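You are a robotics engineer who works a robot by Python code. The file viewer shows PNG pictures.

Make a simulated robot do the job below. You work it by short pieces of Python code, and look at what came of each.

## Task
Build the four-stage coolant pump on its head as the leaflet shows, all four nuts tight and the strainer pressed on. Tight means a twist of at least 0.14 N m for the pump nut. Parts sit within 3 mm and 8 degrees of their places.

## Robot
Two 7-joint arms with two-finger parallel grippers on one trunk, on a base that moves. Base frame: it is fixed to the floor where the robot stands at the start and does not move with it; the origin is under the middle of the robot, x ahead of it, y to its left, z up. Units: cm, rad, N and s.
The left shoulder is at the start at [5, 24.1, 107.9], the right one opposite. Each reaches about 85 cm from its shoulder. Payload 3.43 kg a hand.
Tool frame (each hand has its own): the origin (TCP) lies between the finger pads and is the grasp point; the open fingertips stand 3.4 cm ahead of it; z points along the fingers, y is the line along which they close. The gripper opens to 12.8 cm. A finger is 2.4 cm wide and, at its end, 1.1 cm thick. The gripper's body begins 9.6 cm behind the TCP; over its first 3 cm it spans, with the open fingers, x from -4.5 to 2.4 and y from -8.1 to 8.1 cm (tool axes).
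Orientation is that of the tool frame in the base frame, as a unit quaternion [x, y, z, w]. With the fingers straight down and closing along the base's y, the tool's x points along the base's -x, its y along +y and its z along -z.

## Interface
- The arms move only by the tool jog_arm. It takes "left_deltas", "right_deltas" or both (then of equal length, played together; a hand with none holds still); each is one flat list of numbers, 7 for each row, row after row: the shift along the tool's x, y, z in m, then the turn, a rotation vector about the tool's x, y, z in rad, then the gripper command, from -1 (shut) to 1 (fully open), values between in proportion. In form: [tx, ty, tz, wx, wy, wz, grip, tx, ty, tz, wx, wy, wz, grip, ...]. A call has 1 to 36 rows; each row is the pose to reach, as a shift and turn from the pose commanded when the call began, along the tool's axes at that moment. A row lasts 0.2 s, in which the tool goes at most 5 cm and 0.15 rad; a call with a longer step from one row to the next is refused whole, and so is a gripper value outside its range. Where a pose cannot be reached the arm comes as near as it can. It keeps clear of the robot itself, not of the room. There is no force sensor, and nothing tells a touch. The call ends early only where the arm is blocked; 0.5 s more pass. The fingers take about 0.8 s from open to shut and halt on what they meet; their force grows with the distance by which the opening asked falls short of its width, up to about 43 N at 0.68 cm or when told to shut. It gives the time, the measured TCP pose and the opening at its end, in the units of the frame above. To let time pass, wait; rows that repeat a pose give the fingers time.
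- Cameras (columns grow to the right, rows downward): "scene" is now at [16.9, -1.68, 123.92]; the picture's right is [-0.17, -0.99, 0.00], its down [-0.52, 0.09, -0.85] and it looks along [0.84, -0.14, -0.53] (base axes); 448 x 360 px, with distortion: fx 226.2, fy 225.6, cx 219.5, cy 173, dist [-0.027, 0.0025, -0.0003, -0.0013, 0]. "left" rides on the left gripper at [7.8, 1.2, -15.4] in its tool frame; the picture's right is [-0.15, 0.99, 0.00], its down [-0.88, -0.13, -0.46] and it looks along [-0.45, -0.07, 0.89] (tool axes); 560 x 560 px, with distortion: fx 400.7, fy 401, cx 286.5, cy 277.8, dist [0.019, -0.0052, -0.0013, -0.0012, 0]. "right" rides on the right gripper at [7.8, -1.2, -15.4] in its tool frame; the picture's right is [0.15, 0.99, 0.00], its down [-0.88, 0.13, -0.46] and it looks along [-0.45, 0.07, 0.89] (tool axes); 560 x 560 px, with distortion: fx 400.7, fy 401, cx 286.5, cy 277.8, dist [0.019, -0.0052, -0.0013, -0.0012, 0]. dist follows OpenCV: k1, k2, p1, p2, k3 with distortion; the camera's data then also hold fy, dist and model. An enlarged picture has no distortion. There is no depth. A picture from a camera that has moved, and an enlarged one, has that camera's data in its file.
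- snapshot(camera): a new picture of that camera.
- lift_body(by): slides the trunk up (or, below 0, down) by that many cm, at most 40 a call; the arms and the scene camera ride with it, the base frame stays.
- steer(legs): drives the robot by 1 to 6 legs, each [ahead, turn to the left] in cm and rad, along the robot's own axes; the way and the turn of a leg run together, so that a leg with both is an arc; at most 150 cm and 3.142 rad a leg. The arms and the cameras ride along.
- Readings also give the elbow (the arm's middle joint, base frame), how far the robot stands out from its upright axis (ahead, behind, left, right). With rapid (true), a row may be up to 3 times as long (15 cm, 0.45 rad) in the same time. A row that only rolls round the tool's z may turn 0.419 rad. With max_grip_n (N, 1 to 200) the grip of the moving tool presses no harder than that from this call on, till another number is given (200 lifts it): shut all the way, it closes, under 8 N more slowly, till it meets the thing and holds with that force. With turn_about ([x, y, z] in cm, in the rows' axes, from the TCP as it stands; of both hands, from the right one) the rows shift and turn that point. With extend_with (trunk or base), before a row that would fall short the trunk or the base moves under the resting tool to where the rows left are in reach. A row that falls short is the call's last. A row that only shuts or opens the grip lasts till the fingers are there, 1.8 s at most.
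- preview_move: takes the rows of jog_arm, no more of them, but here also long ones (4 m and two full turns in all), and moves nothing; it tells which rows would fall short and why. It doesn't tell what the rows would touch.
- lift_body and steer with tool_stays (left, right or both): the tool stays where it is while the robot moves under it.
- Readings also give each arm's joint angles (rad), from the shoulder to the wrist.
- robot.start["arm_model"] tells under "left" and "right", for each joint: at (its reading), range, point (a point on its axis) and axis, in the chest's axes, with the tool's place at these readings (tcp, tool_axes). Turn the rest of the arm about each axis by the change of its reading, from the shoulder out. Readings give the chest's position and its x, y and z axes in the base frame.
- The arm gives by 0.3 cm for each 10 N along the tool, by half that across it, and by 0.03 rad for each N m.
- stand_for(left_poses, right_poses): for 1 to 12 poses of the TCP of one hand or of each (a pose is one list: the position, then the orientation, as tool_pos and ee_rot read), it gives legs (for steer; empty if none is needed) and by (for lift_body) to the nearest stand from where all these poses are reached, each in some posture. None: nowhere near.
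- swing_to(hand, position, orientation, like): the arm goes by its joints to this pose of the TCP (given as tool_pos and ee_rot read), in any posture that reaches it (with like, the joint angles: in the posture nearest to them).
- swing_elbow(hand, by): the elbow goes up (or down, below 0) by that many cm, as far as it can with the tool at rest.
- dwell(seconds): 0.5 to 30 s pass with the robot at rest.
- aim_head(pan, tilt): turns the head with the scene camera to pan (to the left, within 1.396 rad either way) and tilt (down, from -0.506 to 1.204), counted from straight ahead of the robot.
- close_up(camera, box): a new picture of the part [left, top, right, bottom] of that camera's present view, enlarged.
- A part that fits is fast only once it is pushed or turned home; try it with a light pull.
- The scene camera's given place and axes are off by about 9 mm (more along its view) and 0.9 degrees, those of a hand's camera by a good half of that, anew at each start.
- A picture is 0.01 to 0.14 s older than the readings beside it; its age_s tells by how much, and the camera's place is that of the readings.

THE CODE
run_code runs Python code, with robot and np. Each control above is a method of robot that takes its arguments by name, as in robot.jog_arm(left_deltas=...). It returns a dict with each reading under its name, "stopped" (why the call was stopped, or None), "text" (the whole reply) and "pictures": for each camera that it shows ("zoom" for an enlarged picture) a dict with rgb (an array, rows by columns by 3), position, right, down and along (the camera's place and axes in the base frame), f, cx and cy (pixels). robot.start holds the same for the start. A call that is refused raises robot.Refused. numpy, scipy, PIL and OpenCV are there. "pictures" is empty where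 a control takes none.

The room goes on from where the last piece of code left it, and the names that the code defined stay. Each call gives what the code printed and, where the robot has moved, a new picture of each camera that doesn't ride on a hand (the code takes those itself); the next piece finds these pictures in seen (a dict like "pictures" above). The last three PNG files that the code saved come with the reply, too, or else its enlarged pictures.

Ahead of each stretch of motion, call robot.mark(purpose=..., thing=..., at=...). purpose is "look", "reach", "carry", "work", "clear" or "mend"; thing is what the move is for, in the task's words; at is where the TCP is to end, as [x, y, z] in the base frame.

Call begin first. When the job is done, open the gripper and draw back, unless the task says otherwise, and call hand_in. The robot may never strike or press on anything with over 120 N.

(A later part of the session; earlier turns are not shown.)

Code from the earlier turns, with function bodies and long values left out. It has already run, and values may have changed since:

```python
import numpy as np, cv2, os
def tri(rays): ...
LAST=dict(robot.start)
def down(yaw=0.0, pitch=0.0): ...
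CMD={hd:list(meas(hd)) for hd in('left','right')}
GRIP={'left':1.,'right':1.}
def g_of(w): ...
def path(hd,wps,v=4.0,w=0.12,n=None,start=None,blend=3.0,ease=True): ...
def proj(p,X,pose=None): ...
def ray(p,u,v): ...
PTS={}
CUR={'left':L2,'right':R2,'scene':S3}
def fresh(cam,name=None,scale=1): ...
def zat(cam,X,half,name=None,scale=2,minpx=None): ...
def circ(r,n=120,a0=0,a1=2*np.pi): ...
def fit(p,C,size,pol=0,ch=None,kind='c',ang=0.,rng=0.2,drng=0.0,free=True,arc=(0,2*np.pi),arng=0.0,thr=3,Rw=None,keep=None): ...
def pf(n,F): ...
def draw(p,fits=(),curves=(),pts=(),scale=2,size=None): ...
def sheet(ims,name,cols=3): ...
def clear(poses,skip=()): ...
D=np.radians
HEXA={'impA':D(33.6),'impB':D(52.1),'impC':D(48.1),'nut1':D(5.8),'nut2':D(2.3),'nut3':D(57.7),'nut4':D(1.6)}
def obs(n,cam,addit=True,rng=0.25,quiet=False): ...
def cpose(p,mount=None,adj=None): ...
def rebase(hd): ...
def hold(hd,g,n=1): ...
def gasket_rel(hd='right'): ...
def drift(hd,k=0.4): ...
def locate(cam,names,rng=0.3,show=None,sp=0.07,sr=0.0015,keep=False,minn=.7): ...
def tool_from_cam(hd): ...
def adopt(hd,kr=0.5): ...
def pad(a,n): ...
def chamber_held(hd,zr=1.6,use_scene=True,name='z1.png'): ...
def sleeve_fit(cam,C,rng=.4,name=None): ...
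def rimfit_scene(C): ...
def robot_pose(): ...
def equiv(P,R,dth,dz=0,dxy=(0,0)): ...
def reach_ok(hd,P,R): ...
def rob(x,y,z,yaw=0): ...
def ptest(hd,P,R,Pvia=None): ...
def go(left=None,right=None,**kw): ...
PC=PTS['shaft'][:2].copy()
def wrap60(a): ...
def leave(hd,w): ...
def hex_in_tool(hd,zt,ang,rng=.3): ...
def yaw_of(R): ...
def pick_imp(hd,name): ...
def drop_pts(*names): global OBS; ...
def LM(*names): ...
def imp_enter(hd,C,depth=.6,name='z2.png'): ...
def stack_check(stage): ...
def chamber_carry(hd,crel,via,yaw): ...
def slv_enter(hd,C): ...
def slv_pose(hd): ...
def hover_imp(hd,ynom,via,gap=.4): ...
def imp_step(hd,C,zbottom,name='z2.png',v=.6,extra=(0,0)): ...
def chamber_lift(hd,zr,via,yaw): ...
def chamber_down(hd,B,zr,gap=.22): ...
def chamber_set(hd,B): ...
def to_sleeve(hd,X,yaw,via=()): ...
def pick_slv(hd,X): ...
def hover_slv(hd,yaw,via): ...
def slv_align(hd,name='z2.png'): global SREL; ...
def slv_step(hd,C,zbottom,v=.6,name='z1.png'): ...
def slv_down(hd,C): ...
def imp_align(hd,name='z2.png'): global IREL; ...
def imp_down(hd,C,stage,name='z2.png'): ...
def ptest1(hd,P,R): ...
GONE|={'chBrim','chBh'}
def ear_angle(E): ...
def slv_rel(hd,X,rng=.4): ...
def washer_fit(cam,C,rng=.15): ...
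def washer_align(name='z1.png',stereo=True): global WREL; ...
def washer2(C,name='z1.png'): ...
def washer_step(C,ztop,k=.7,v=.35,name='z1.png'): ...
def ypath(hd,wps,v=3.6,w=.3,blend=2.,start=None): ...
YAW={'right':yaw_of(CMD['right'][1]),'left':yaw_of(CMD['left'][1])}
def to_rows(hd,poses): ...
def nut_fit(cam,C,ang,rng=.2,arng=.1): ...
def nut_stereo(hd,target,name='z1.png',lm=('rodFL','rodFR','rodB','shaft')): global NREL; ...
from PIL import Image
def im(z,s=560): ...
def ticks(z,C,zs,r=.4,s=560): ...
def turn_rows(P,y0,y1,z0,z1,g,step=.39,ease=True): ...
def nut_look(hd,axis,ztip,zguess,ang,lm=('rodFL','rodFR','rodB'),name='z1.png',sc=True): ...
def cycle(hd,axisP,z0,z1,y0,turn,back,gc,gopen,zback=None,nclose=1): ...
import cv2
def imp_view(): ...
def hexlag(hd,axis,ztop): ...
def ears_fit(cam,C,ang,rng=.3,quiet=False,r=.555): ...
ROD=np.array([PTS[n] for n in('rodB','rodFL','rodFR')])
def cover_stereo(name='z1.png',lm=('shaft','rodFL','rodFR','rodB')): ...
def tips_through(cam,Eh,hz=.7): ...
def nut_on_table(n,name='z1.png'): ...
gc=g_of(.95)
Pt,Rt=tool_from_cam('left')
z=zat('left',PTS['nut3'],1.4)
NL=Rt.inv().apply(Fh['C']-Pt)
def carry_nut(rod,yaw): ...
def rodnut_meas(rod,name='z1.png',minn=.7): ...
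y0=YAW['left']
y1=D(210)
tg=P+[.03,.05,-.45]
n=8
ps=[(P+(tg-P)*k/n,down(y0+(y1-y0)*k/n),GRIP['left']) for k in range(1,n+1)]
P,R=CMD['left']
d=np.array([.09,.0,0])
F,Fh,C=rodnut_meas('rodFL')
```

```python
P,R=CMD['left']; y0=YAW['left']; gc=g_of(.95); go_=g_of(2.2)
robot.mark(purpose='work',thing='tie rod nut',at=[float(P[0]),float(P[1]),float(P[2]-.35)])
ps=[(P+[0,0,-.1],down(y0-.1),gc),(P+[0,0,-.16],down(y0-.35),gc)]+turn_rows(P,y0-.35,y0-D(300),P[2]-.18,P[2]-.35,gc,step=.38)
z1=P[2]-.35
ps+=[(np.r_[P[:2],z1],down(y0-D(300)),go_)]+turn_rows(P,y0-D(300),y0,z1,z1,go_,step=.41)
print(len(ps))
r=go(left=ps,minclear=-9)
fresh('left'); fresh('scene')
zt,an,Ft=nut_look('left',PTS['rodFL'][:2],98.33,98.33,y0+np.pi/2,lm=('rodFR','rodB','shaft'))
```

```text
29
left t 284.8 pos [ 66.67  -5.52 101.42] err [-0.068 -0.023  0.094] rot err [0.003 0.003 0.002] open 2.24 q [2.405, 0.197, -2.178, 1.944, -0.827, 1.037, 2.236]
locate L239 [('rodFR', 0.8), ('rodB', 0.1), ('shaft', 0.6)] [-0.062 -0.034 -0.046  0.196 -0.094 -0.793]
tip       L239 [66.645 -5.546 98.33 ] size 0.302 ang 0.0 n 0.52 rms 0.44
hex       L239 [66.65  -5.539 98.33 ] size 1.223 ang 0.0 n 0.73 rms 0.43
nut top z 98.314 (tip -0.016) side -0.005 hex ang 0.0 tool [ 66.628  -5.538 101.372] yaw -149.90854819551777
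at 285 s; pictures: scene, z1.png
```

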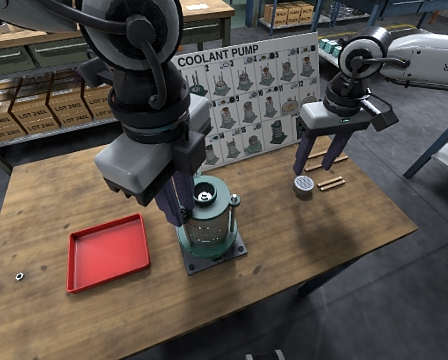

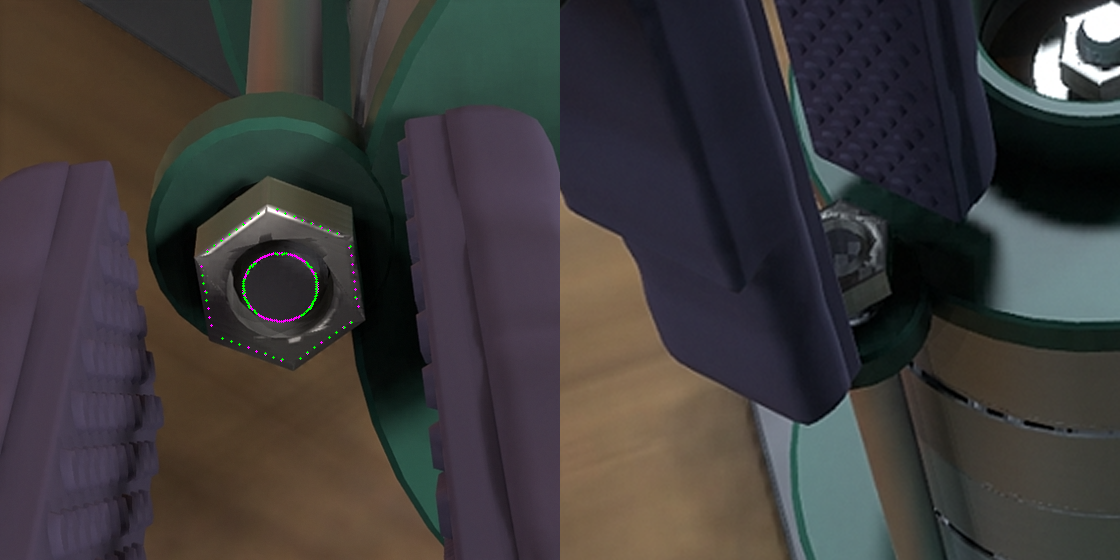

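```python
def run_down(n,dz0=0):
    for k in range(n):
        P,R=CMD['left']; z0=P[2]-(dz0 if k==0 else 0)
        ps,y=cycle('left',P,z0,z0-.104,YAW['left'],D(300),D(300),g_of(.95),g_of(2.2))
        if k==0 and dz0: ps=[(np.r_[P[:2],z0],R,g_of(1.9))]+ps
        r=go(left=ps,minclear=-9); YAW['left']=y
        assert not r['stopped']
run_down(3,.13)
fresh('left'); fresh('scene')
zt,an,Ft=nut_look('left',PTS['rodFL'][:2],98.33,98.0,YAW['left']+np.pi/2,lm=('rodFR','rodB','shaft'))
```

```text
left t 292.1 pos [ 66.66  -5.52 101.04] err [-0.078 -0.023 -0.052] rot err [-0.003 -0.003  0.   ] open 2.24 q [2.396, 0.201, -2.173, 1.953, -0.848, 1.031, 2.253]
left t 299.2 pos [ 66.76  -5.42 101.08] err [0.022 0.077 0.092] rot err [-0.001  0.002  0.002] open 2.24 q [2.388, 0.208, -2.169, 1.95, -0.852, 1.04, 2.251]
left t 306.3 pos [ 66.66  -5.55 100.96] err [-0.078 -0.053  0.076] rot err [0.004 0.001 0.007] open 2.24 q [2.368, 0.213, -2.152, 1.95, -0.876, 1.051, 2.276]
locate L241 [('rodFR', 0.2), ('rodB', 0.4), ('shaft', 0.7)] [-0.043 -0.065 -0.021 -0.299  0.533  0.823]
tip       L241 [66.816 -5.423 98.33 ] size 0.313 ang 0.0 n 0.31 rms 0.42
hex       L241 [66.619 -5.562 98.   ] size 1.291 ang 0.3 n 0.71 rms 0.37
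nut top z 98.551 (tip +0.221) side 0.060 hex ang 0.3 tool [ 66.618  -5.593 100.889] yaw -149.64839483069875
at 306 s; pictures: scene, z1.png
```

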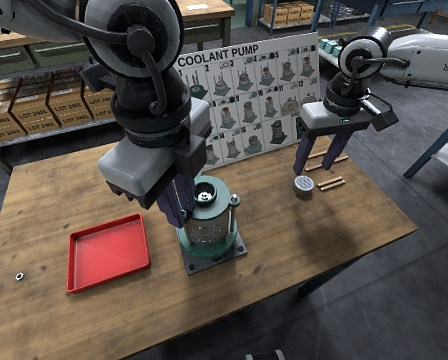

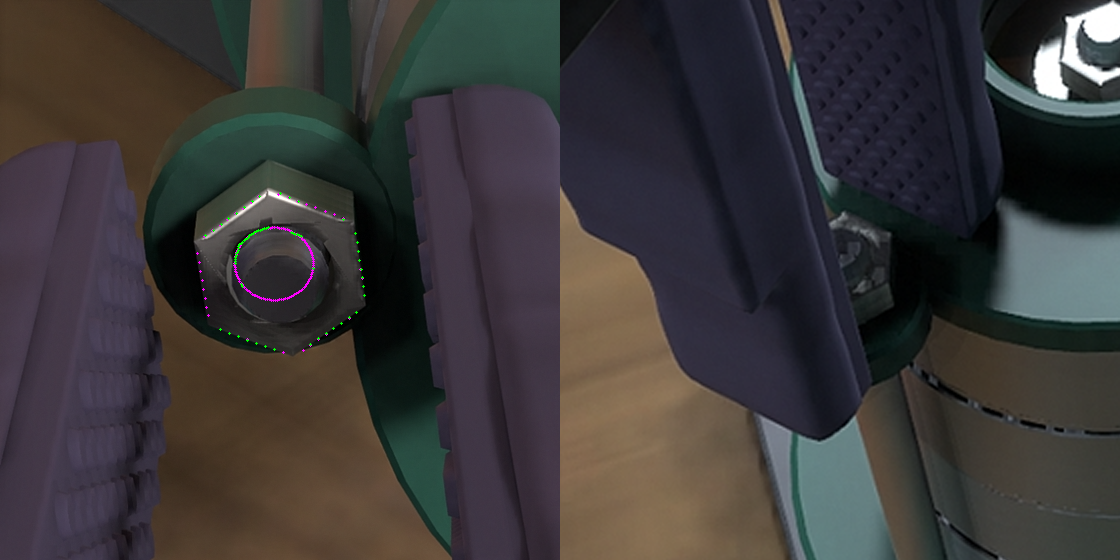

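```python
P,R=CMD['left']
ps,y=cycle('left',P,P[2],P[2]-.104,YAW['left'],D(300),D(240),g_of(.95),g_of(2.2))
z1=P[2]-.104; gs=g_of(.5)
ps2,y=cycle('left',P,z1,z1-.03,y,D(100),0,gs,None)
print(len(ps+ps2))
r=go(left=ps+ps2,minclear=-9); YAW['left']=y
lag,J=hexlag('left',PTS['rodFL'][:2],97.86); Image.fromarray(J).save('z1.png')
```

```text
32
left t 314.5 pos [ 66.82  -5.56 100.95] err [ 0.082 -0.063  0.2  ] rot err [ 0.004 -0.005  0.003] open 1.21 q [1.995, 0.36, -1.766, 1.953, -1.216, 1.398, -0.305]
  lag 0.4 n 0.73 open 1.21 yawerr 0.05
at 314 s; pictures: scene, z1.png
```

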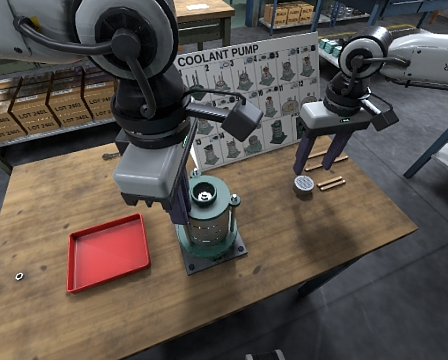

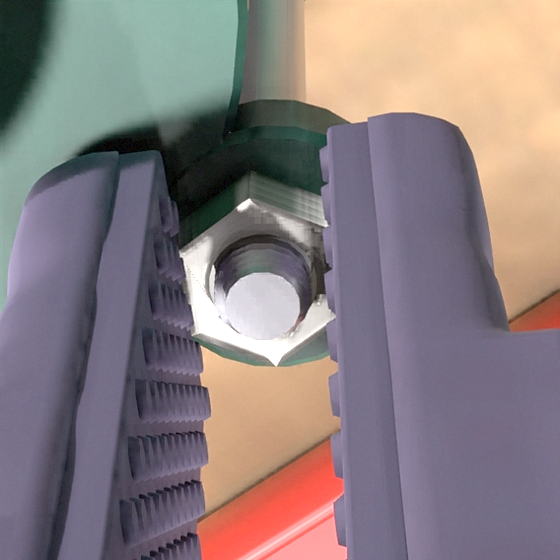

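```python
def snug(rod,steps,step=24):
    Js=[]; tot=0
    for k in range(steps):
        P,R=CMD['left']; y=YAW['left']; r=go(left=turn_rows(P,y,y-D(step),P[2],P[2]-.005,g_of(.5),step=.22),minclear=-9); YAW['left']=y-D(step); tot+=step
        lag,J=hexlag('left',PTS[rod][:2],97.86); Js.append(J)
        if r['stopped'] or LAST['left_opening']>1.29 or lag>D(8) or lag<-D(12): break
    Image.fromarray(np.hstack(Js[-3:])).save('z1.png'); print('turned',tot,'yaw',np.degrees(YAW['left'])); return lag
snug('rodFL',5)
```

```text
left t 315.4 pos [ 66.84  -5.58 100.94] err [ 0.102 -0.083  0.195] rot err [ 0.005 -0.003  0.   ] open 1.21 q [1.946, 0.368, -1.717, 1.951, -1.248, 1.442, -0.712]
  lag 0.4 n 0.62 open 1.21 yawerr 0.02
left t 316.3 pos [ 66.86  -5.6  100.93] err [ 0.122 -0.103  0.19 ] rot err [-0.002 -0.    -0.001] open 1.21 q [1.915, 0.374, -1.686, 1.951, -1.269, 1.468, -1.124]
  lag 0.5 n 0.52 open 1.21 yawerr -0.12
left t 317.0 pos [ 66.68  -5.75 100.86] err [-0.058 -0.253  0.125] rot err [-0.002 -0.002  0.002] open 1.21 q [1.873, 0.379, -1.642, 1.957, -1.3, 1.504, -1.525]
  lag -0.8 n 0.38 open 1.21 yawerr -0.00
left t 317.8 pos [ 66.67  -5.77 100.85] err [-0.068 -0.273  0.12 ] rot err [-0.003 -0.003  0.006] open 1.21 q [1.848, 0.38, -1.62, 1.955, -1.314, 1.524, -1.936]
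  lag -0.1 n 0.60 open 1.21 yawerr 0.41
left t 318.5 pos [ 66.65  -5.76 100.85] err [-0.088 -0.263  0.125] rot err [-0.01  -0.003  0.004] open 1.21 q [1.81, 0.384, -1.58, 1.962, -1.342, 1.555, -2.344]
  lag 0.3 n 0.48 open 1.21 yawerr 0.26
turned 120 yaw -70.00000000000003
at 318 s; pictures: scene, z1.png
```

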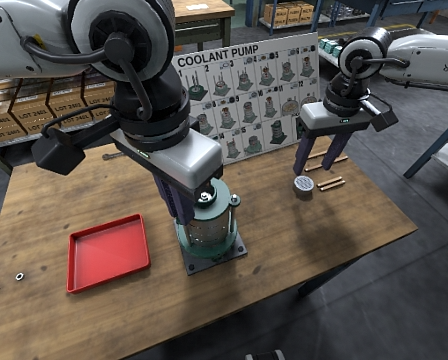

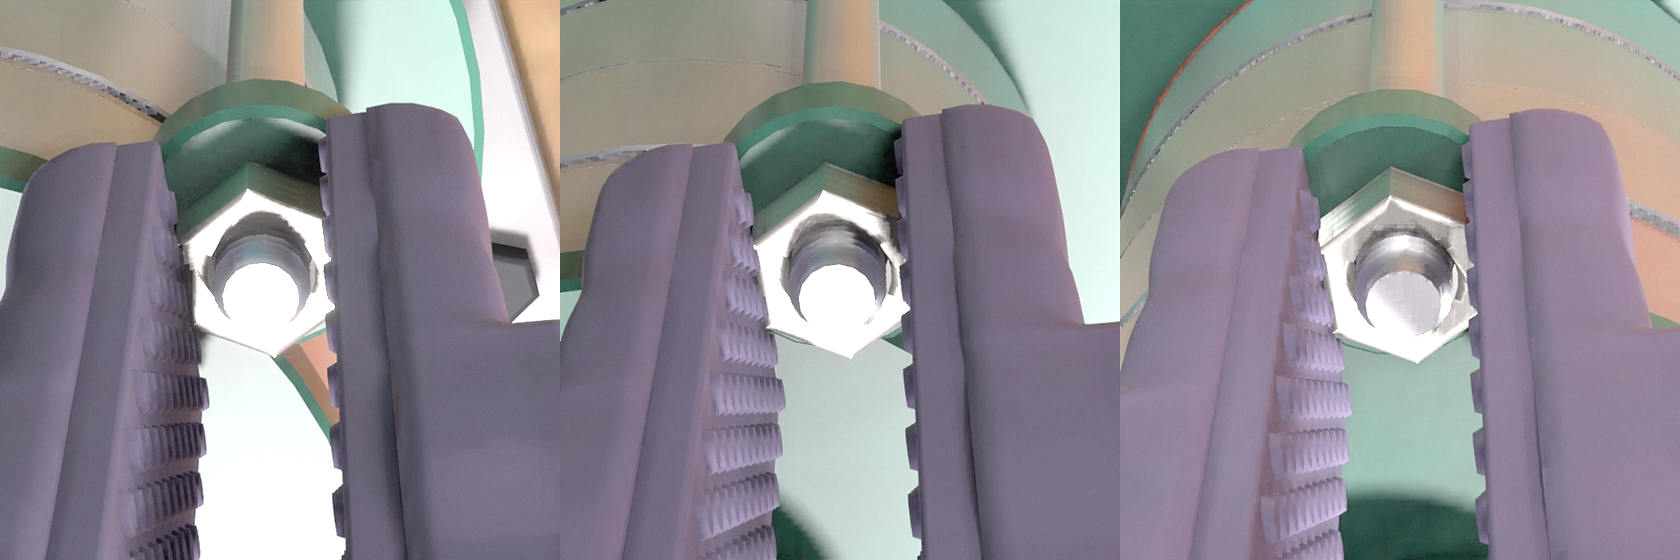

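```python
fresh('left','a.png'); fresh('scene')
zt,an,Ft=nut_look('left',PTS['rodFL'][:2],98.33,97.82,YAW['left']+np.pi/2,lm=('rodFL','rodFR','rodB','shaft'),name='z2.png')
locate('scene',LM('rodFL','rodFR','rodB','shaft','nut2'))
for k in (0,2):
    Fs=[]
    for cam in('left','scene'):
        X=np.r_[ROD[k][:2]+[0,.04],97.17]; zz=zat(cam,X,1.5); Fe=fit(zz,X,1.016,pol=0,rng=.15,drng=0,thr=1.5); pf('ear%d'%k,Fe); Fs.append(Fe)
    X,e=tri([ray(q['p'],*proj(q['p'],q['C'])[0]) for q in Fs]); print(k,X,e)
sheet([draw(Fs[0]['p'],[Fs[0]],scale=1),draw(Fs[1]['p'],[Fs[1]],scale=2)[80:640,170:730]],'z1.png')
```

```text
locate L249 [('rodB', 0.1)] [-0.02   0.066 -0.062  0.833  0.36   0.088]
tip       L249 [66.642 -5.532 98.33 ] size 0.295 ang 0.0 n 0.58 rms 0.29
hex       L249 [66.684 -5.546 97.82 ] size 1.266 ang 20.7 n 0.48 rms 0.21
nut top z 97.870 (tip -0.460) side 0.039 hex ang 20.7 tool [ 66.667  -5.6   100.75 ] yaw -69.73596560696436
locate S250 [('rodFR', 0.0)] [-0.008  0.007 -0.007  0.137  0.172  0.   ]
ear0      L249 [ 73.327 -11.659  97.17 ] size 1.045 ang 0.0 n 0.48 rms 0.39
ear0      S250 [ 73.13  -11.723  97.17 ] size 1.097 ang 0.0 n 0.2 rms 0.48
0 [ 73.429 -11.858  96.845] [0.05, 0.05]
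ear2      L249 [ 64.588 -14.207  97.17 ] size 1.035 ang 0.0 n 0.07 rms 0.45
ear2      S250 [ 64.789 -14.39   97.17 ] size 1.031 ang 0.0 n 0.95 rms 0.35
2 [ 64.653 -14.262  97.25 ] [0.11, 0.11]
at 318 s; pictures: a.png, z2.png, z1.png
```

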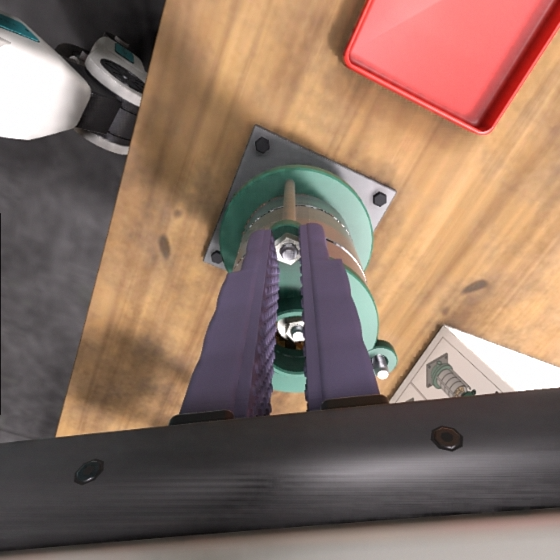

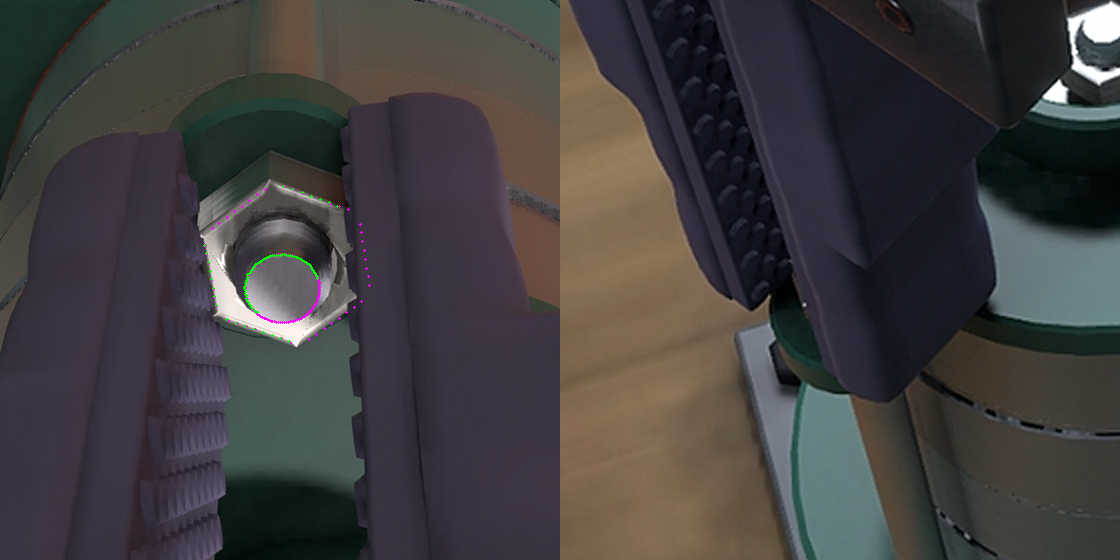

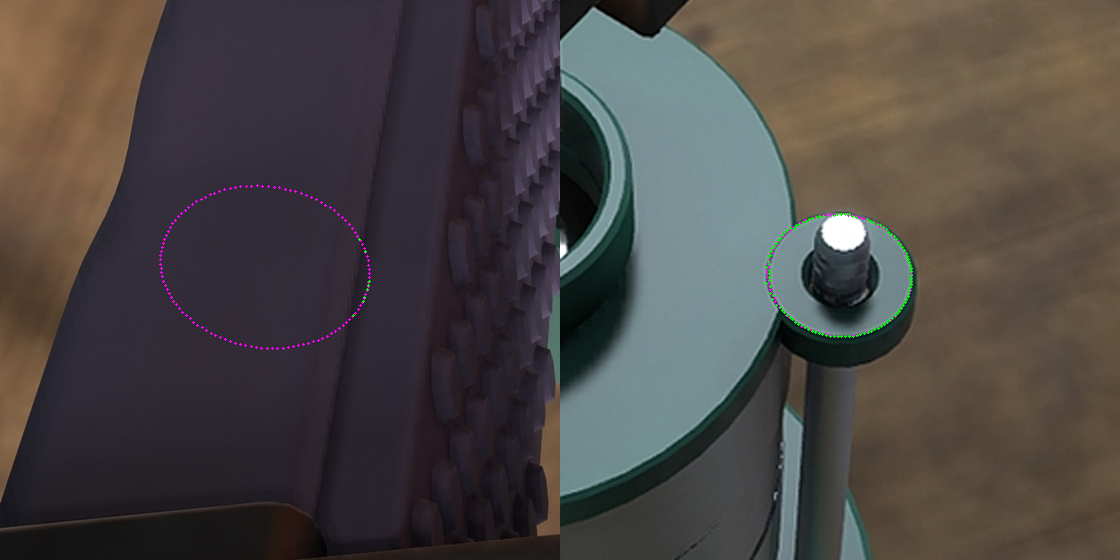

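```python
P,R=CMD['left']; y0=YAW['left']; y=y0+D(180); go_=g_of(2.2)
ps=[(P,R,go_)]+turn_rows(P,y0,y,P[2],P[2],go_,step=.41)+[(P,down(y),g_of(.5))]+turn_rows(P,y,y-D(40),P[2],P[2],g_of(.5),step=.3)
r=go(left=ps,minclear=-9); YAW['left']=y-D(40)
lag,J=hexlag('left',PTS['rodFL'][:2],97.82); Image.fromarray(J).save('z1.png')
if LAST['left_opening']<1.29 and abs(lag)<D(8): snug('rodFL',4)
```

```text
left t 323.1 pos [ 66.57  -5.64 100.76] err [-0.168 -0.143  0.035] rot err [0.    0.003 0.004] open 1.21 q [2.014, 0.358, -1.789, 1.955, -1.201, 1.374, 0.037]
  lag 0.7 n 0.48 open 1.21 yawerr 0.08
left t 323.8 pos [ 66.55  -5.64 100.76] err [-0.188 -0.143  0.04 ] rot err [ 0.003 -0.003  0.007] open 1.21 q [1.977, 0.36, -1.756, 1.953, -1.23, 1.407, -0.365]
  lag 1.3 n 0.56 open 1.21 yawerr 0.18
left t 324.7 pos [ 66.56  -5.62 100.75] err [-0.178 -0.123  0.035] rot err [0.002 0.    0.008] open 1.21 q [1.93, 0.368, -1.707, 1.955, -1.26, 1.449, -0.766]
  lag 3.4 n 0.56 open 1.21 yawerr 0.49
left t 325.4 pos [ 66.54  -5.6  100.75] err [-0.198 -0.103  0.04 ] rot err [-0.    -0.002  0.005] open 1.37 q [1.908, 0.375, -1.677, 1.957, -1.276, 1.473, -1.183]
  lag 27.5 n 0.73 open 1.37 yawerr 0.16
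turned 72 yaw -2.0000000000000346
at 325 s; pictures: scene, z1.png
```

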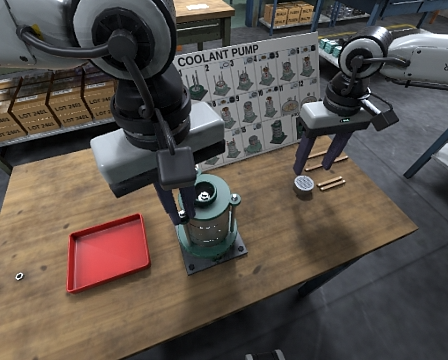

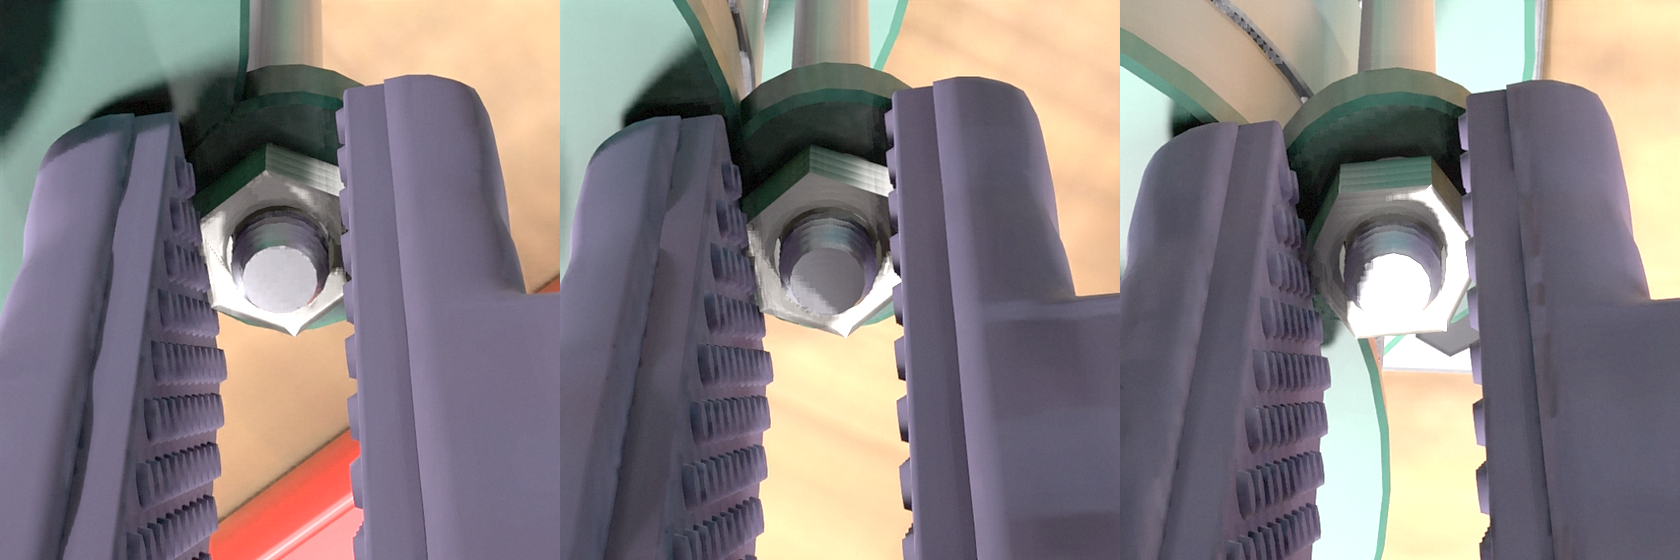

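```python
def fetch_hover(n,yn):
    P,R=CMD['left']; hv=np.r_[PTS[n][:2],86.6]; y0=YAW['left']
    robot.mark(purpose='clear',thing='tie rod nut',at=[float(P[0]),float(P[1]),104.])
    pre=[(P,R,g_of(2.3))]
    u=(hv-P)[:2]; u/=np.linalg.norm(u)
    pl,yl=ypath('left',[(P+[0,0,3.2],None,g_of(2.3)),(np.r_[P[:2]+u*17,102.8],y0*.5+yn*.5,g_of(2.6)),(hv+[0,0,3],yn,g_of(2.6)),(hv,yn,g_of(2.6))],v=3.6,w=.3,start=(P,R,g_of(2.3)))
    for p,_,_ in pl:
        if 1.5<np.linalg.norm(p[:2]-P[:2]) and np.linalg.norm(p[:2]-PC)<9.5: assert p[2]>102.4,p
    print(len(pl),clear(pl))
    robot.mark(purpose='reach',thing='tie rod nut',at=[float(x) for x in hv])
    go(left=pre+pl,minclear=-9,rapid=True); YAW['left']=yl
    print(LAST['left_elbow'])
    fresh('left','a.png'); fresh('scene'); print(drift('left'))
GONE.add('nut3')
fetch_hover('nut2',HEXA['nut2']+np.pi/2)
locate('left',LM('nut1','nut2')); F,Pt,Rt=nut_on_table('nut2')
locate('scene',LM('rodFL','rodFR','rodB','shaft'))
zc=zat('scene',np.r_[PC,96],6,name='z2.png',scale=2)
```

```text
15 {'board': (22.39, 'body', 2), 'rods': (1.29, 'fing-', 0), 'hood': (11.95, 'body', 14), 'stack': (2.61, 'fing-', 0)}
left t 329.5 pos [81.18 27.81 86.82] err [-0.217  0.241  0.22 ] rot err [-0.    -0.    -0.001] open 2.66 q [1.73, 1.491, -1.974, 2.077, -1.679, 1.351, -0.494]
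[64.86, 51.86, 117.04]
(array([-0.157,  0.194,  0.186]), array([-0.001, -0.   , -0.   ]))
locate L255 [] [0. 0. 0. 0. 0. 0.]
nut2      L255 [81.384 27.605 80.661] size 1.257 ang 2.4 n 0.67 rms 0.48
bore      L255 [81.362 27.601 80.661] size 0.454 ang 0.0 n 0.69 rms 0.46
nut - tool [ 0.155 -0.167 -6.132] ang 0.1519518120081559 tool-cmd [-0.106  0.126  0.119]
locate S256 [('rodFL', 0.1), ('rodFR', 0.5), ('rodB', 0.1), ('shaft', 0.4)] [ 0.     0.009 -0.02   0.113  0.316  0.109]
at 329 s; pictures: scene, a.png, z1.png, z2.png
```

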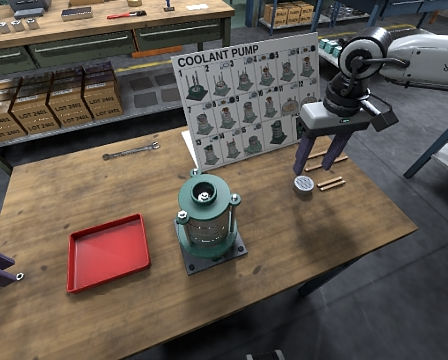

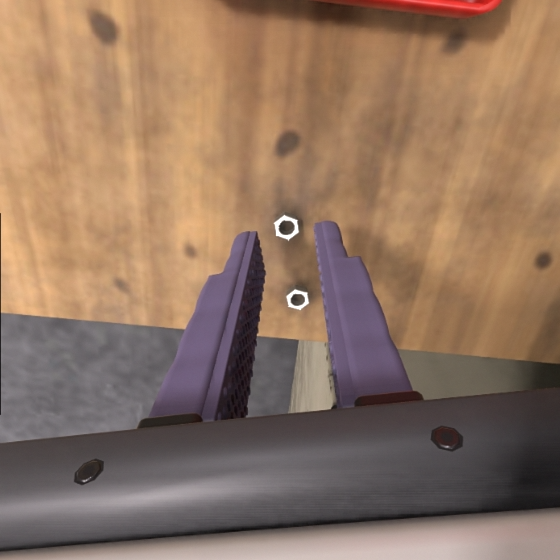

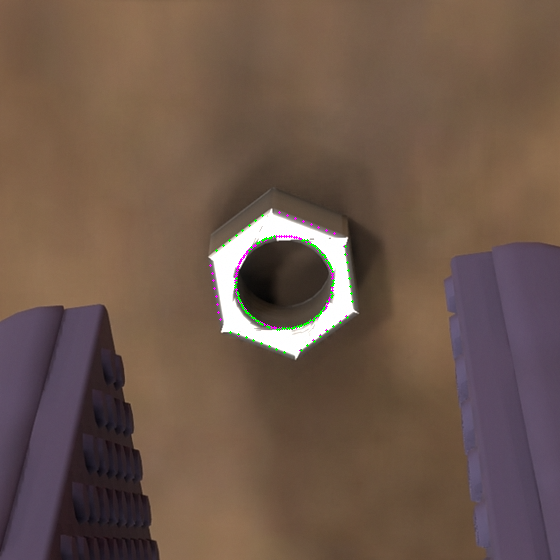

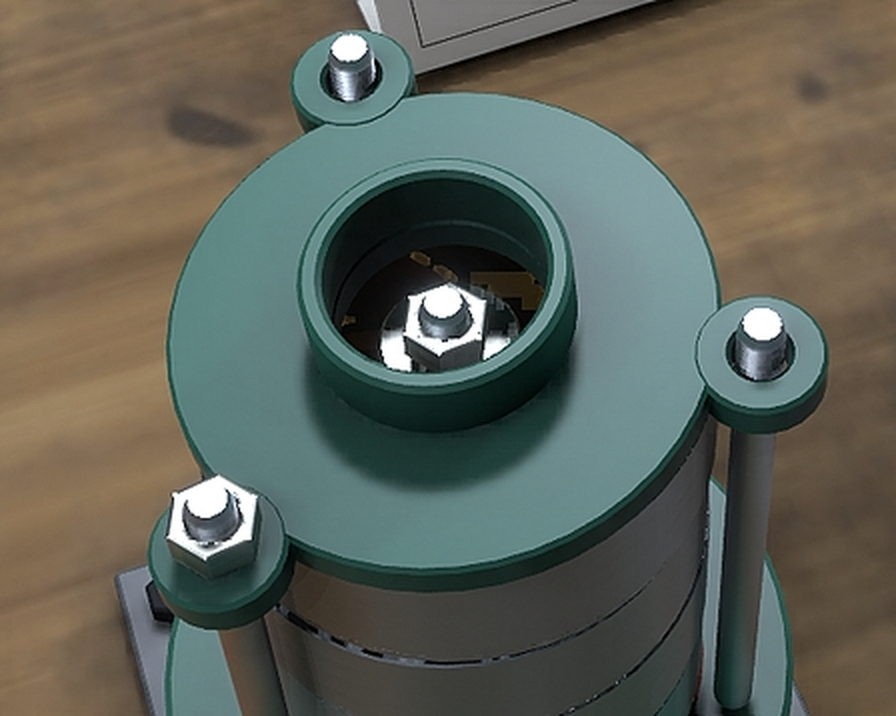

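```python
def ear_heights(name='z1.png',ks=(0,1,2),guess=(97.3,97.2,97.3),quiet=False):
    fresh('scene'); locate('scene',LM('rodFL','rodFR','rodB','shaft'),minn=.6); out=[];ims=[]
    for k in ks:
        X=np.r_[ROD[k][:2]+[0.005,.045],guess[k]]; zz=zat('scene',X,1.5); Fe=fit(zz,X,1.03,pol=0,rng=.3,drng=0,thr=1.5,free=False)
        o,_=cpose(zz); d=X-o; h=d[:2]/abs(d[2]); e=Fe['C'][:2]-X[:2]; dz=(e@h)/(h@h); side=np.cross(np.r_[h/np.linalg.norm(h),0],np.r_[e,0])[2]
        print('ear',k,'z %.3f side %.3f n %.2f'%(X[2]+dz,side,Fe['n'])); out.append(X[2]+dz); ims.append(draw(zz,[Fe],scale=2)[80:640,170:730])
    sheet(ims,name); return out
H=ear_heights(guess=(97.5,97.2,97.5))
zz=zat('scene',np.r_[ROD[1][:2],97.8],1.4); Fn=fit(zz,np.r_[ROD[1][:2],97.81],1.25,kind='h',pol=-1,rng=.15,ang=D(55.5),arng=.2,thr=1.5); pf('nutFL',Fn)
```

```text
locate S257 [('rodFL', 0.1), ('rodFR', 0.5), ('rodB', 0.1), ('shaft', 0.4)] [ 0.     0.008 -0.02   0.114  0.316  0.109]
ear 0 z 97.525 side -0.016 n 0.65
ear 1 z 96.812 side -0.053 n 0.57
ear 2 z 97.575 side -0.039 n 0.82
nutFL     S257 [66.61  -5.559 97.81 ] size 1.250 ang 56.8 n 0.9 rms 0.30
at 329 s; pictures: z1.png
```

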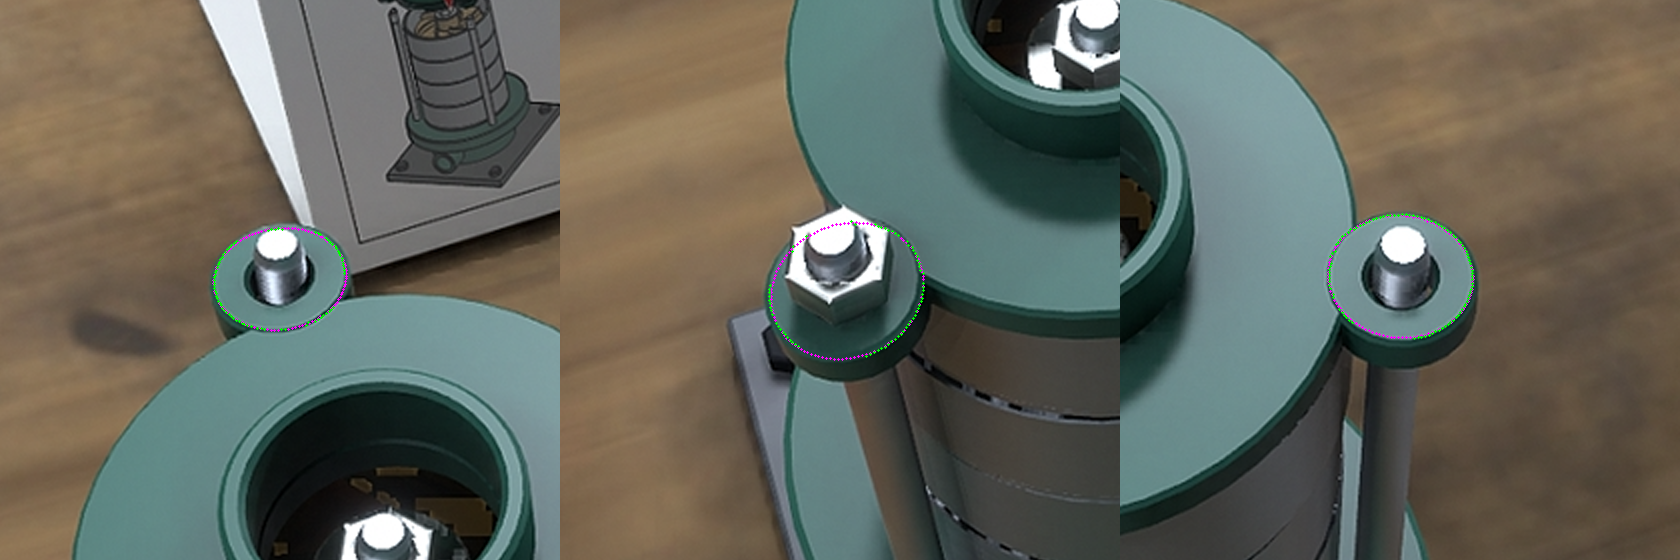

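```python
locate('left',LM('nut1','nut2'),minn=.55); Pt,Rt=tool_from_cam('left'); F=obs('nut2','left',addit=False); print(Pt,F['C']-Pt)
adopt('left'); P,R=CMD['left']
tg=np.r_[P[:2]+.85*(F['C']-Pt)[:2],83.5]
pl=path('left',[(tg,down(YAW['left']),g_of(2.1))],v=.9)
fresh('right'); drift('right')
yr=Fn['ang']-D(210); hv=np.r_[ROD[1][:2],102.5]; Pr=CMD['right'][0]
pr,yr=ypath('right',[(np.r_[66.5,-30,103],YAW['right']*.6+yr*.4,g_of(4.5)),(hv+[0,-3,.9],yr+D(8),g_of(2.6)),(hv,yr,g_of(2.4))],v=3.6,w=.3)
for p,_,_ in pr:
    if np.linalg.norm(p[:2]-PC)<11: assert p[2]>102.45,p
print(len(pr),clear(pr),np.degrees(yr))
robot.mark(purpose='mend',thing='first tie rod nut',at=[float(x) for x in hv])
go(left=pl,right=pr,rapid=True,minclear=-9); YAW['right']=yr
fresh('left'); locate('left',LM('nut1','nut2'),minn=.55); F,Pt,Rt=nut_on_table('nut2'); print(Pt, Rt.inv().apply(F['C']-Pt))
fresh('right','a.png'); fresh('scene')
zt,an,Ft=nut_look('right',ROD[1][:2],98.33,97.81,yr+np.pi/2,lm=('rodFL','rodFR','rodB','shaft'),name='z2.png'); print(CMD['right'][0])
```

```text
locate L255 [('nut1', 0.2), ('nut2', 0.2)] [ 0.012 -0.027 -0.007 -0.253 -0.109 -0.267]
nut2      L255 [81.4   27.567 80.661] size 1.257 ang 2.4 n 0.67 rms 0.43
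[81.244 27.741 86.784] [ 0.157 -0.174 -6.124]
13 {'board': (13.88, 'body', 1), 'rods': (1.17, 'fing-', 11), 'hood': (39.57, 'upper', 12), 'stack': (2.7, 'fing+', 12)} -153.17537417400374
left t 332.7 pos [81.42 27.57 83.37] err [ 0.043 -0.024 -0.13 ] rot err [ 0.004  0.004 -0.001] open 2.17 q [1.663, 1.445, -2.019, 2.035, -1.726, 1.251, -0.478]
right t 332.7 pos [ 66.72  -5.64 102.47] err [ 0.094 -0.089 -0.03 ] rot err [-0.002  0.001 -0.   ] open 2.8 q [2.089, 0.105, -1.808, 1.742, -1.08, 1.337, 0.607]
locate L259 [('nut2', 0.1)] [ 0.021  0.056  0.023  0.498 -0.176 -0.055]
nut2      L259 [81.393 27.571 80.661] size 1.262 ang 2.3 n 0.67 rms 0.27
bore      L259 [81.389 27.596 80.661] size 0.436 ang 0.0 n 0.81 rms 0.37
nut - tool [-0.081 -0.041 -2.738] ang -0.012388228666966447 tool-cmd [ 0.098  0.018 -0.101]
[81.475 27.611 83.399] [0.041 0.074 2.738]
locate R260 [('rodB', 0.4), ('shaft', 0.4)] [-0.061  0.032 -0.043  0.476  0.708  0.168]
tip       R260 [66.442 -5.591 98.33 ] size 0.312 ang 0.0 n 0.25 rms 0.50
hex       R260 [66.641 -5.544 97.81 ] size 1.242 ang 55.9 n 0.67 rms 0.38
nut top z 97.350 (tip -0.980) side 0.084 hex ang -4.1 tool [ 66.605  -5.584 102.451] yaw -153.17295705679783
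[ 66.626  -5.551 102.5  ]
at 333 s; pictures: scene, z1.png, a.png, z2.png
```

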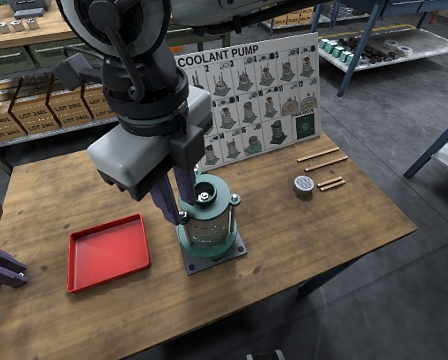

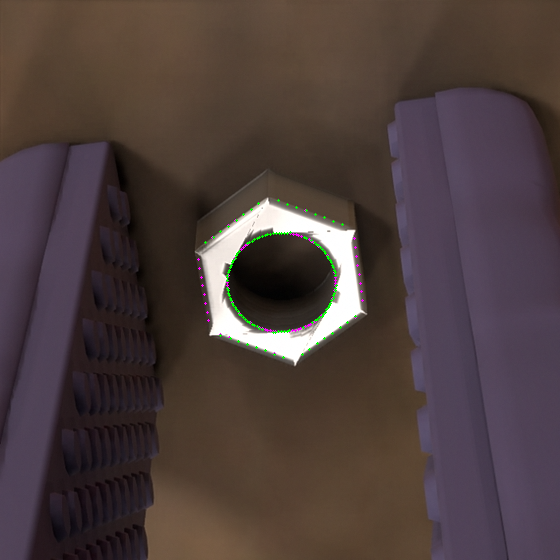

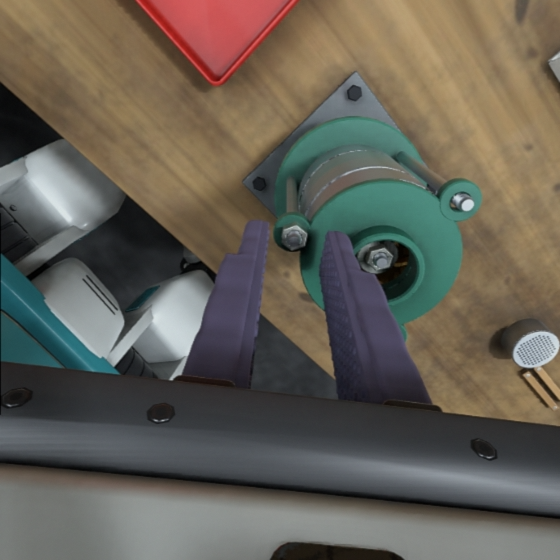

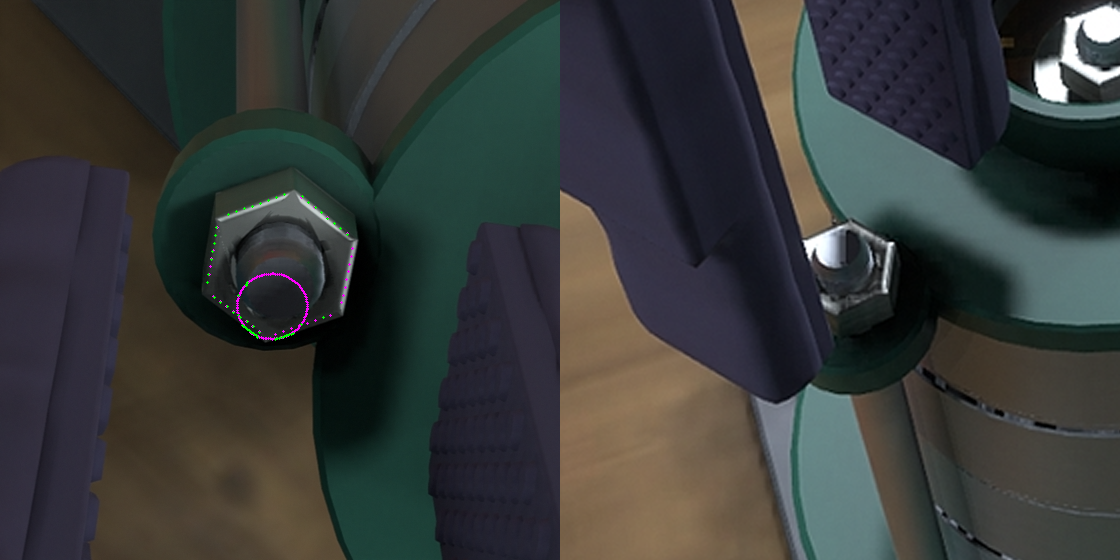

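```python
P,R=CMD['right']; y0=YAW['right']; z0=100.8; P=P+[.01,.03,0]
pr=[(np.r_[P[:2],zz],R,g_of(2.2)) for zz in(102.0,101.3,z0,z0)]+[(np.r_[P[:2],z0],R,g_of(.5))]+[(np.r_[P[:2],z0],down(y0+.12),g_of(.5))]+turn_rows(P,y0+.12,y0+D(180),z0,z0+.06,g_of(.5),step=.35)
Pl,Rl=CMD['left']; Pl=Pl+[-.03,-.02,.08]
pl=[(Pl,Rl,g_of(2.1))]*4+[(Pl,Rl,g_of(.95))]
robot.mark(purpose='mend',thing='first tie rod nut',at=[float(P[0]),float(P[1]),z0])
r=go(left=pl,right=pr,minclear=-9); YAW['right']=y0+D(180)
lag,J=hexlag('right',ROD[1][:2],97.86); Image.fromarray(J).save('z2.png')
H=ear_heights(ks=(0,2),guess=(97.3,97.2,97.3))
fresh('left'); locate('left',LM('nut1','nut2'),minn=.55); Pt,Rt=tool_from_cam('left'); z=zat('left',PTS['nut2'],1.4); Fh=fit(z,PTS['nut2'],.44,pol=1,rng=.15,drng=.03,thr=1.5); pf('bore',Fh)
print(Rt.inv().apply(Fh['C']-Pt),LAST['left_opening'],NL)
```

```text
left t 336.6 pos [81.4  27.38 83.54] err [ 0.053 -0.194 -0.04 ] rot err [ 0.004  0.004 -0.001] open 1.23 q [1.66, 1.442, -2.023, 2.035, -1.73, 1.244, -0.473]
right t 336.6 pos [ 66.79  -5.45 100.83] err [ 0.154  0.071 -0.03 ] rot err [ 0.002 -0.01   0.002] open 1.23 q [1.772, 0.138, -1.552, 1.765, -1.374, 1.573, -2.424]
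  lag -0.4 n 0.44 open 1.23 yawerr 0.17
locate S263 [('rodFR', 0.5), ('rodB', 0.1), ('shaft', 0.6)] [-0.014  0.009  0.003  0.036  0.265  0.244]
ear 0 z 97.258 side -0.095 n 0.69
ear 2 z 97.169 side -0.007 n 0.78
locate L264 [('nut2', 0.1)] [ 0.038  0.025  0.013  0.251 -0.301 -0.121]
bore      L264 [81.426 27.577 80.661] size 0.436 ang 0.0 n 0.82 rms 0.37
[-0.091 -0.001  2.908] 1.23 [-0.003 -0.009  2.995]
at 337 s; pictures: scene, z2.png, z1.png
```

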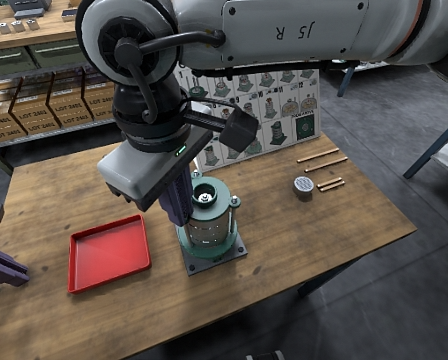

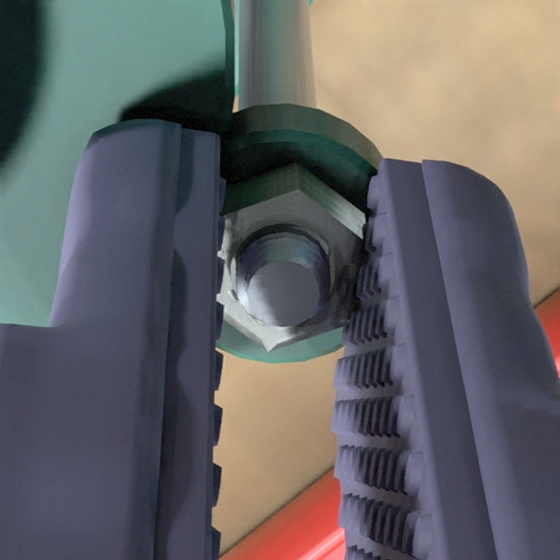

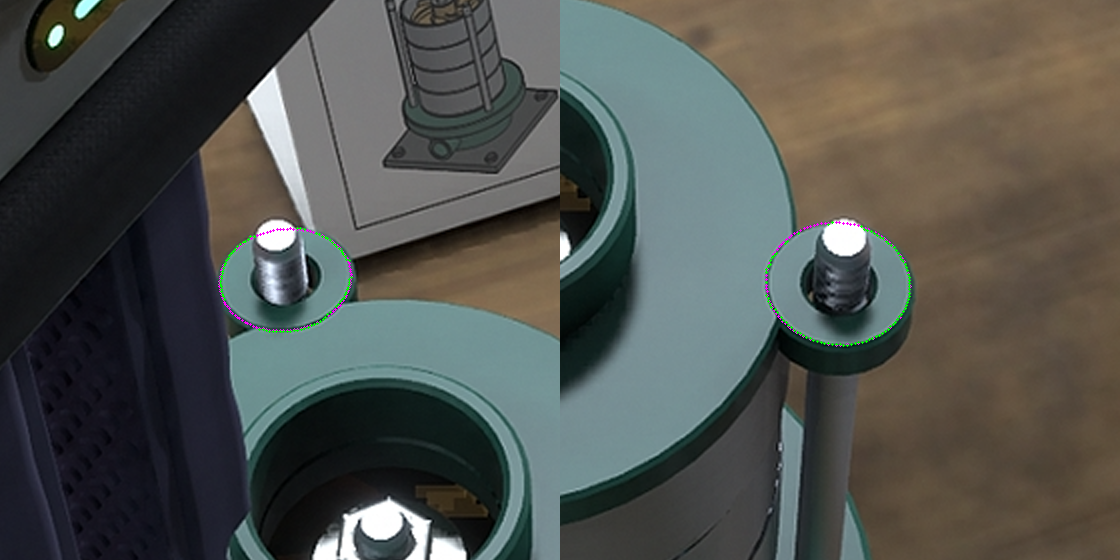

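```python
NL=Rt.inv().apply(Fh['C']-Pt); GONE.add('nut2')
P,R=CMD['right']; y0=YAW['right']
pre=[(P,R,g_of(2.3))]
pr,yr=ypath('right',[(P+[0,0,2.7],None,g_of(2.3)),(np.r_[66.5,-25,103.2],y0*.5+D(-20)*.5,g_of(4.5)),(np.r_[66.5,-38.4,91.5],D(-20),g_of(6.4))],v=4.2,w=.3,start=(P,R,g_of(2.3)),blend=1.5)
pr=pre+pr
def carry_path(rod,yaw,above=.45):
    P,R=CMD['left']; tg=np.r_[PTS[rod][:2]-down(yaw).apply(NL)[:2],PTS[rod][2]+.65+NL[2]+above]
    u=(P-tg)[:2]; u/=np.linalg.norm(u)
    pl,yl=ypath('left',[(P+[0,0,6],None),(np.r_[tg[:2]+u*17,103.3],YAW['left']*.4+yaw*.6),(tg+[0,0,.9],yaw),(tg,yaw)],v=3.6,w=.3,blend=4)
    for p,_,_ in pl:
        if np.linalg.norm(p[:2]-PC)<10 and np.linalg.norm(p[:2]-tg[:2])>.3: assert p[2]>102.5,p
    return pl,yl,tg
pl,yl,tg=carry_path('rodB',D(222))
pl=hold('left',GRIP['left'],2)+pl
n=max(len(pl),len(pr)); print(len(pl),len(pr),clear(pl),clear(pr))
print([round(float(np.linalg.norm(a[0]-b[0])),0) for a,b in zip(pad(pl,n),pad(pr,n))])
for p,_,_ in pr:
    if 1.5<np.linalg.norm(p[:2]-P[:2]) and np.linalg.norm(p[:2]-PC)<9.5: assert p[2]>102.4,p
robot.mark(purpose='carry',thing='tie rod nut',at=[float(x) for x in tg])
r=go(left=pl,right=pr,rapid=True,minclear=-9); YAW['left']=yl; YAW['right']=yr
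print([l for l in LAST['text'].split('\n') if 'allow' in l or 'elbow' in l])
F,Fh,C=rodnut_meas('rodB'); Image.fromarray(CUR['left']['rgb']).save('a.png')
```

```text
18 13 {'board': (13.8, 'body', 17), 'rods': (0.78, 'fing+', 17), 'hood': (11.92, 'body', 2), 'stack': (2.54, 'fing-', 17)} {'board': (14.04, 'fing+', 12), 'rods': (1.12, 'fing-', 0), 'hood': (38.8, 'body', 0), 'stack': (1.06, 'fing-', 0)}
[40.0, 41.0, 43.0, 45.0, 45.0, 46.0, 46.0, 45.0, 45.0, 45.0, 45.0, 45.0, 43.0, 40.0, 36.0, 33.0, 31.0, 30.0]
left t 341.2 pos [ 73.38 -11.8  102.37] err [-0.014 -0.28   0.032] rot err [0.001 0.003 0.002] open 1.23 q [2.037, 0.197, -1.883, 1.539, -1.098, 1.395, 2.4]
right t 341.2 pos [ 66.43 -38.62  91.53] err [-0.07 -0.22  0.03] rot err [-0.001 -0.004 -0.001] open 6.44 q [1.627, 0.848, -1.705, 1.646, -1.545, 1.471, -2.436]
['left_elbow: [74.31, 18.05, 130.17]', 'right_elbow: [37.6, -46.76, 117.88]', "left joints allow a turn about the tool's z of: [5.411, -1.047]", "right joints allow a turn about the tool's z of: [5.411, -0.524]"]
locate L265 [('rodFL', 0.1)] [-0.002 -0.041 -0.002 -0.344  0.007  0.24 ]
locate S266 [('rodFR', 0.0)] [-0.007  0.008 -0.007  0.153  0.162  0.013]
hex       L265 [ 73.302 -11.841  99.435] size 1.227 ang 12.0 n 0.58 rms 0.26
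bore      L265 [ 73.297 -11.873  99.435] size 0.444 ang 0.0 n 0.38 rms 0.49
hand: hex [-0.024 -0.261] bore [-0.029 -0.293] bottom above tip 0.46 rel [-0.091  0.013  2.908] tool-cmd [-0.039 -0.291  0.006]
hex       S266 [ 73.417 -11.923  99.435] size 1.361 ang 6.0 n 0.15 rms 0.06
bore      S266 [ 73.447 -12.011  99.435] size 0.459 ang 0.0 n 0.31 rms 0.45
scene: hex [ 0.091 -0.343] bore [ 0.121 -0.431]
at 341 s; pictures: scene, z1.png, a.png
```

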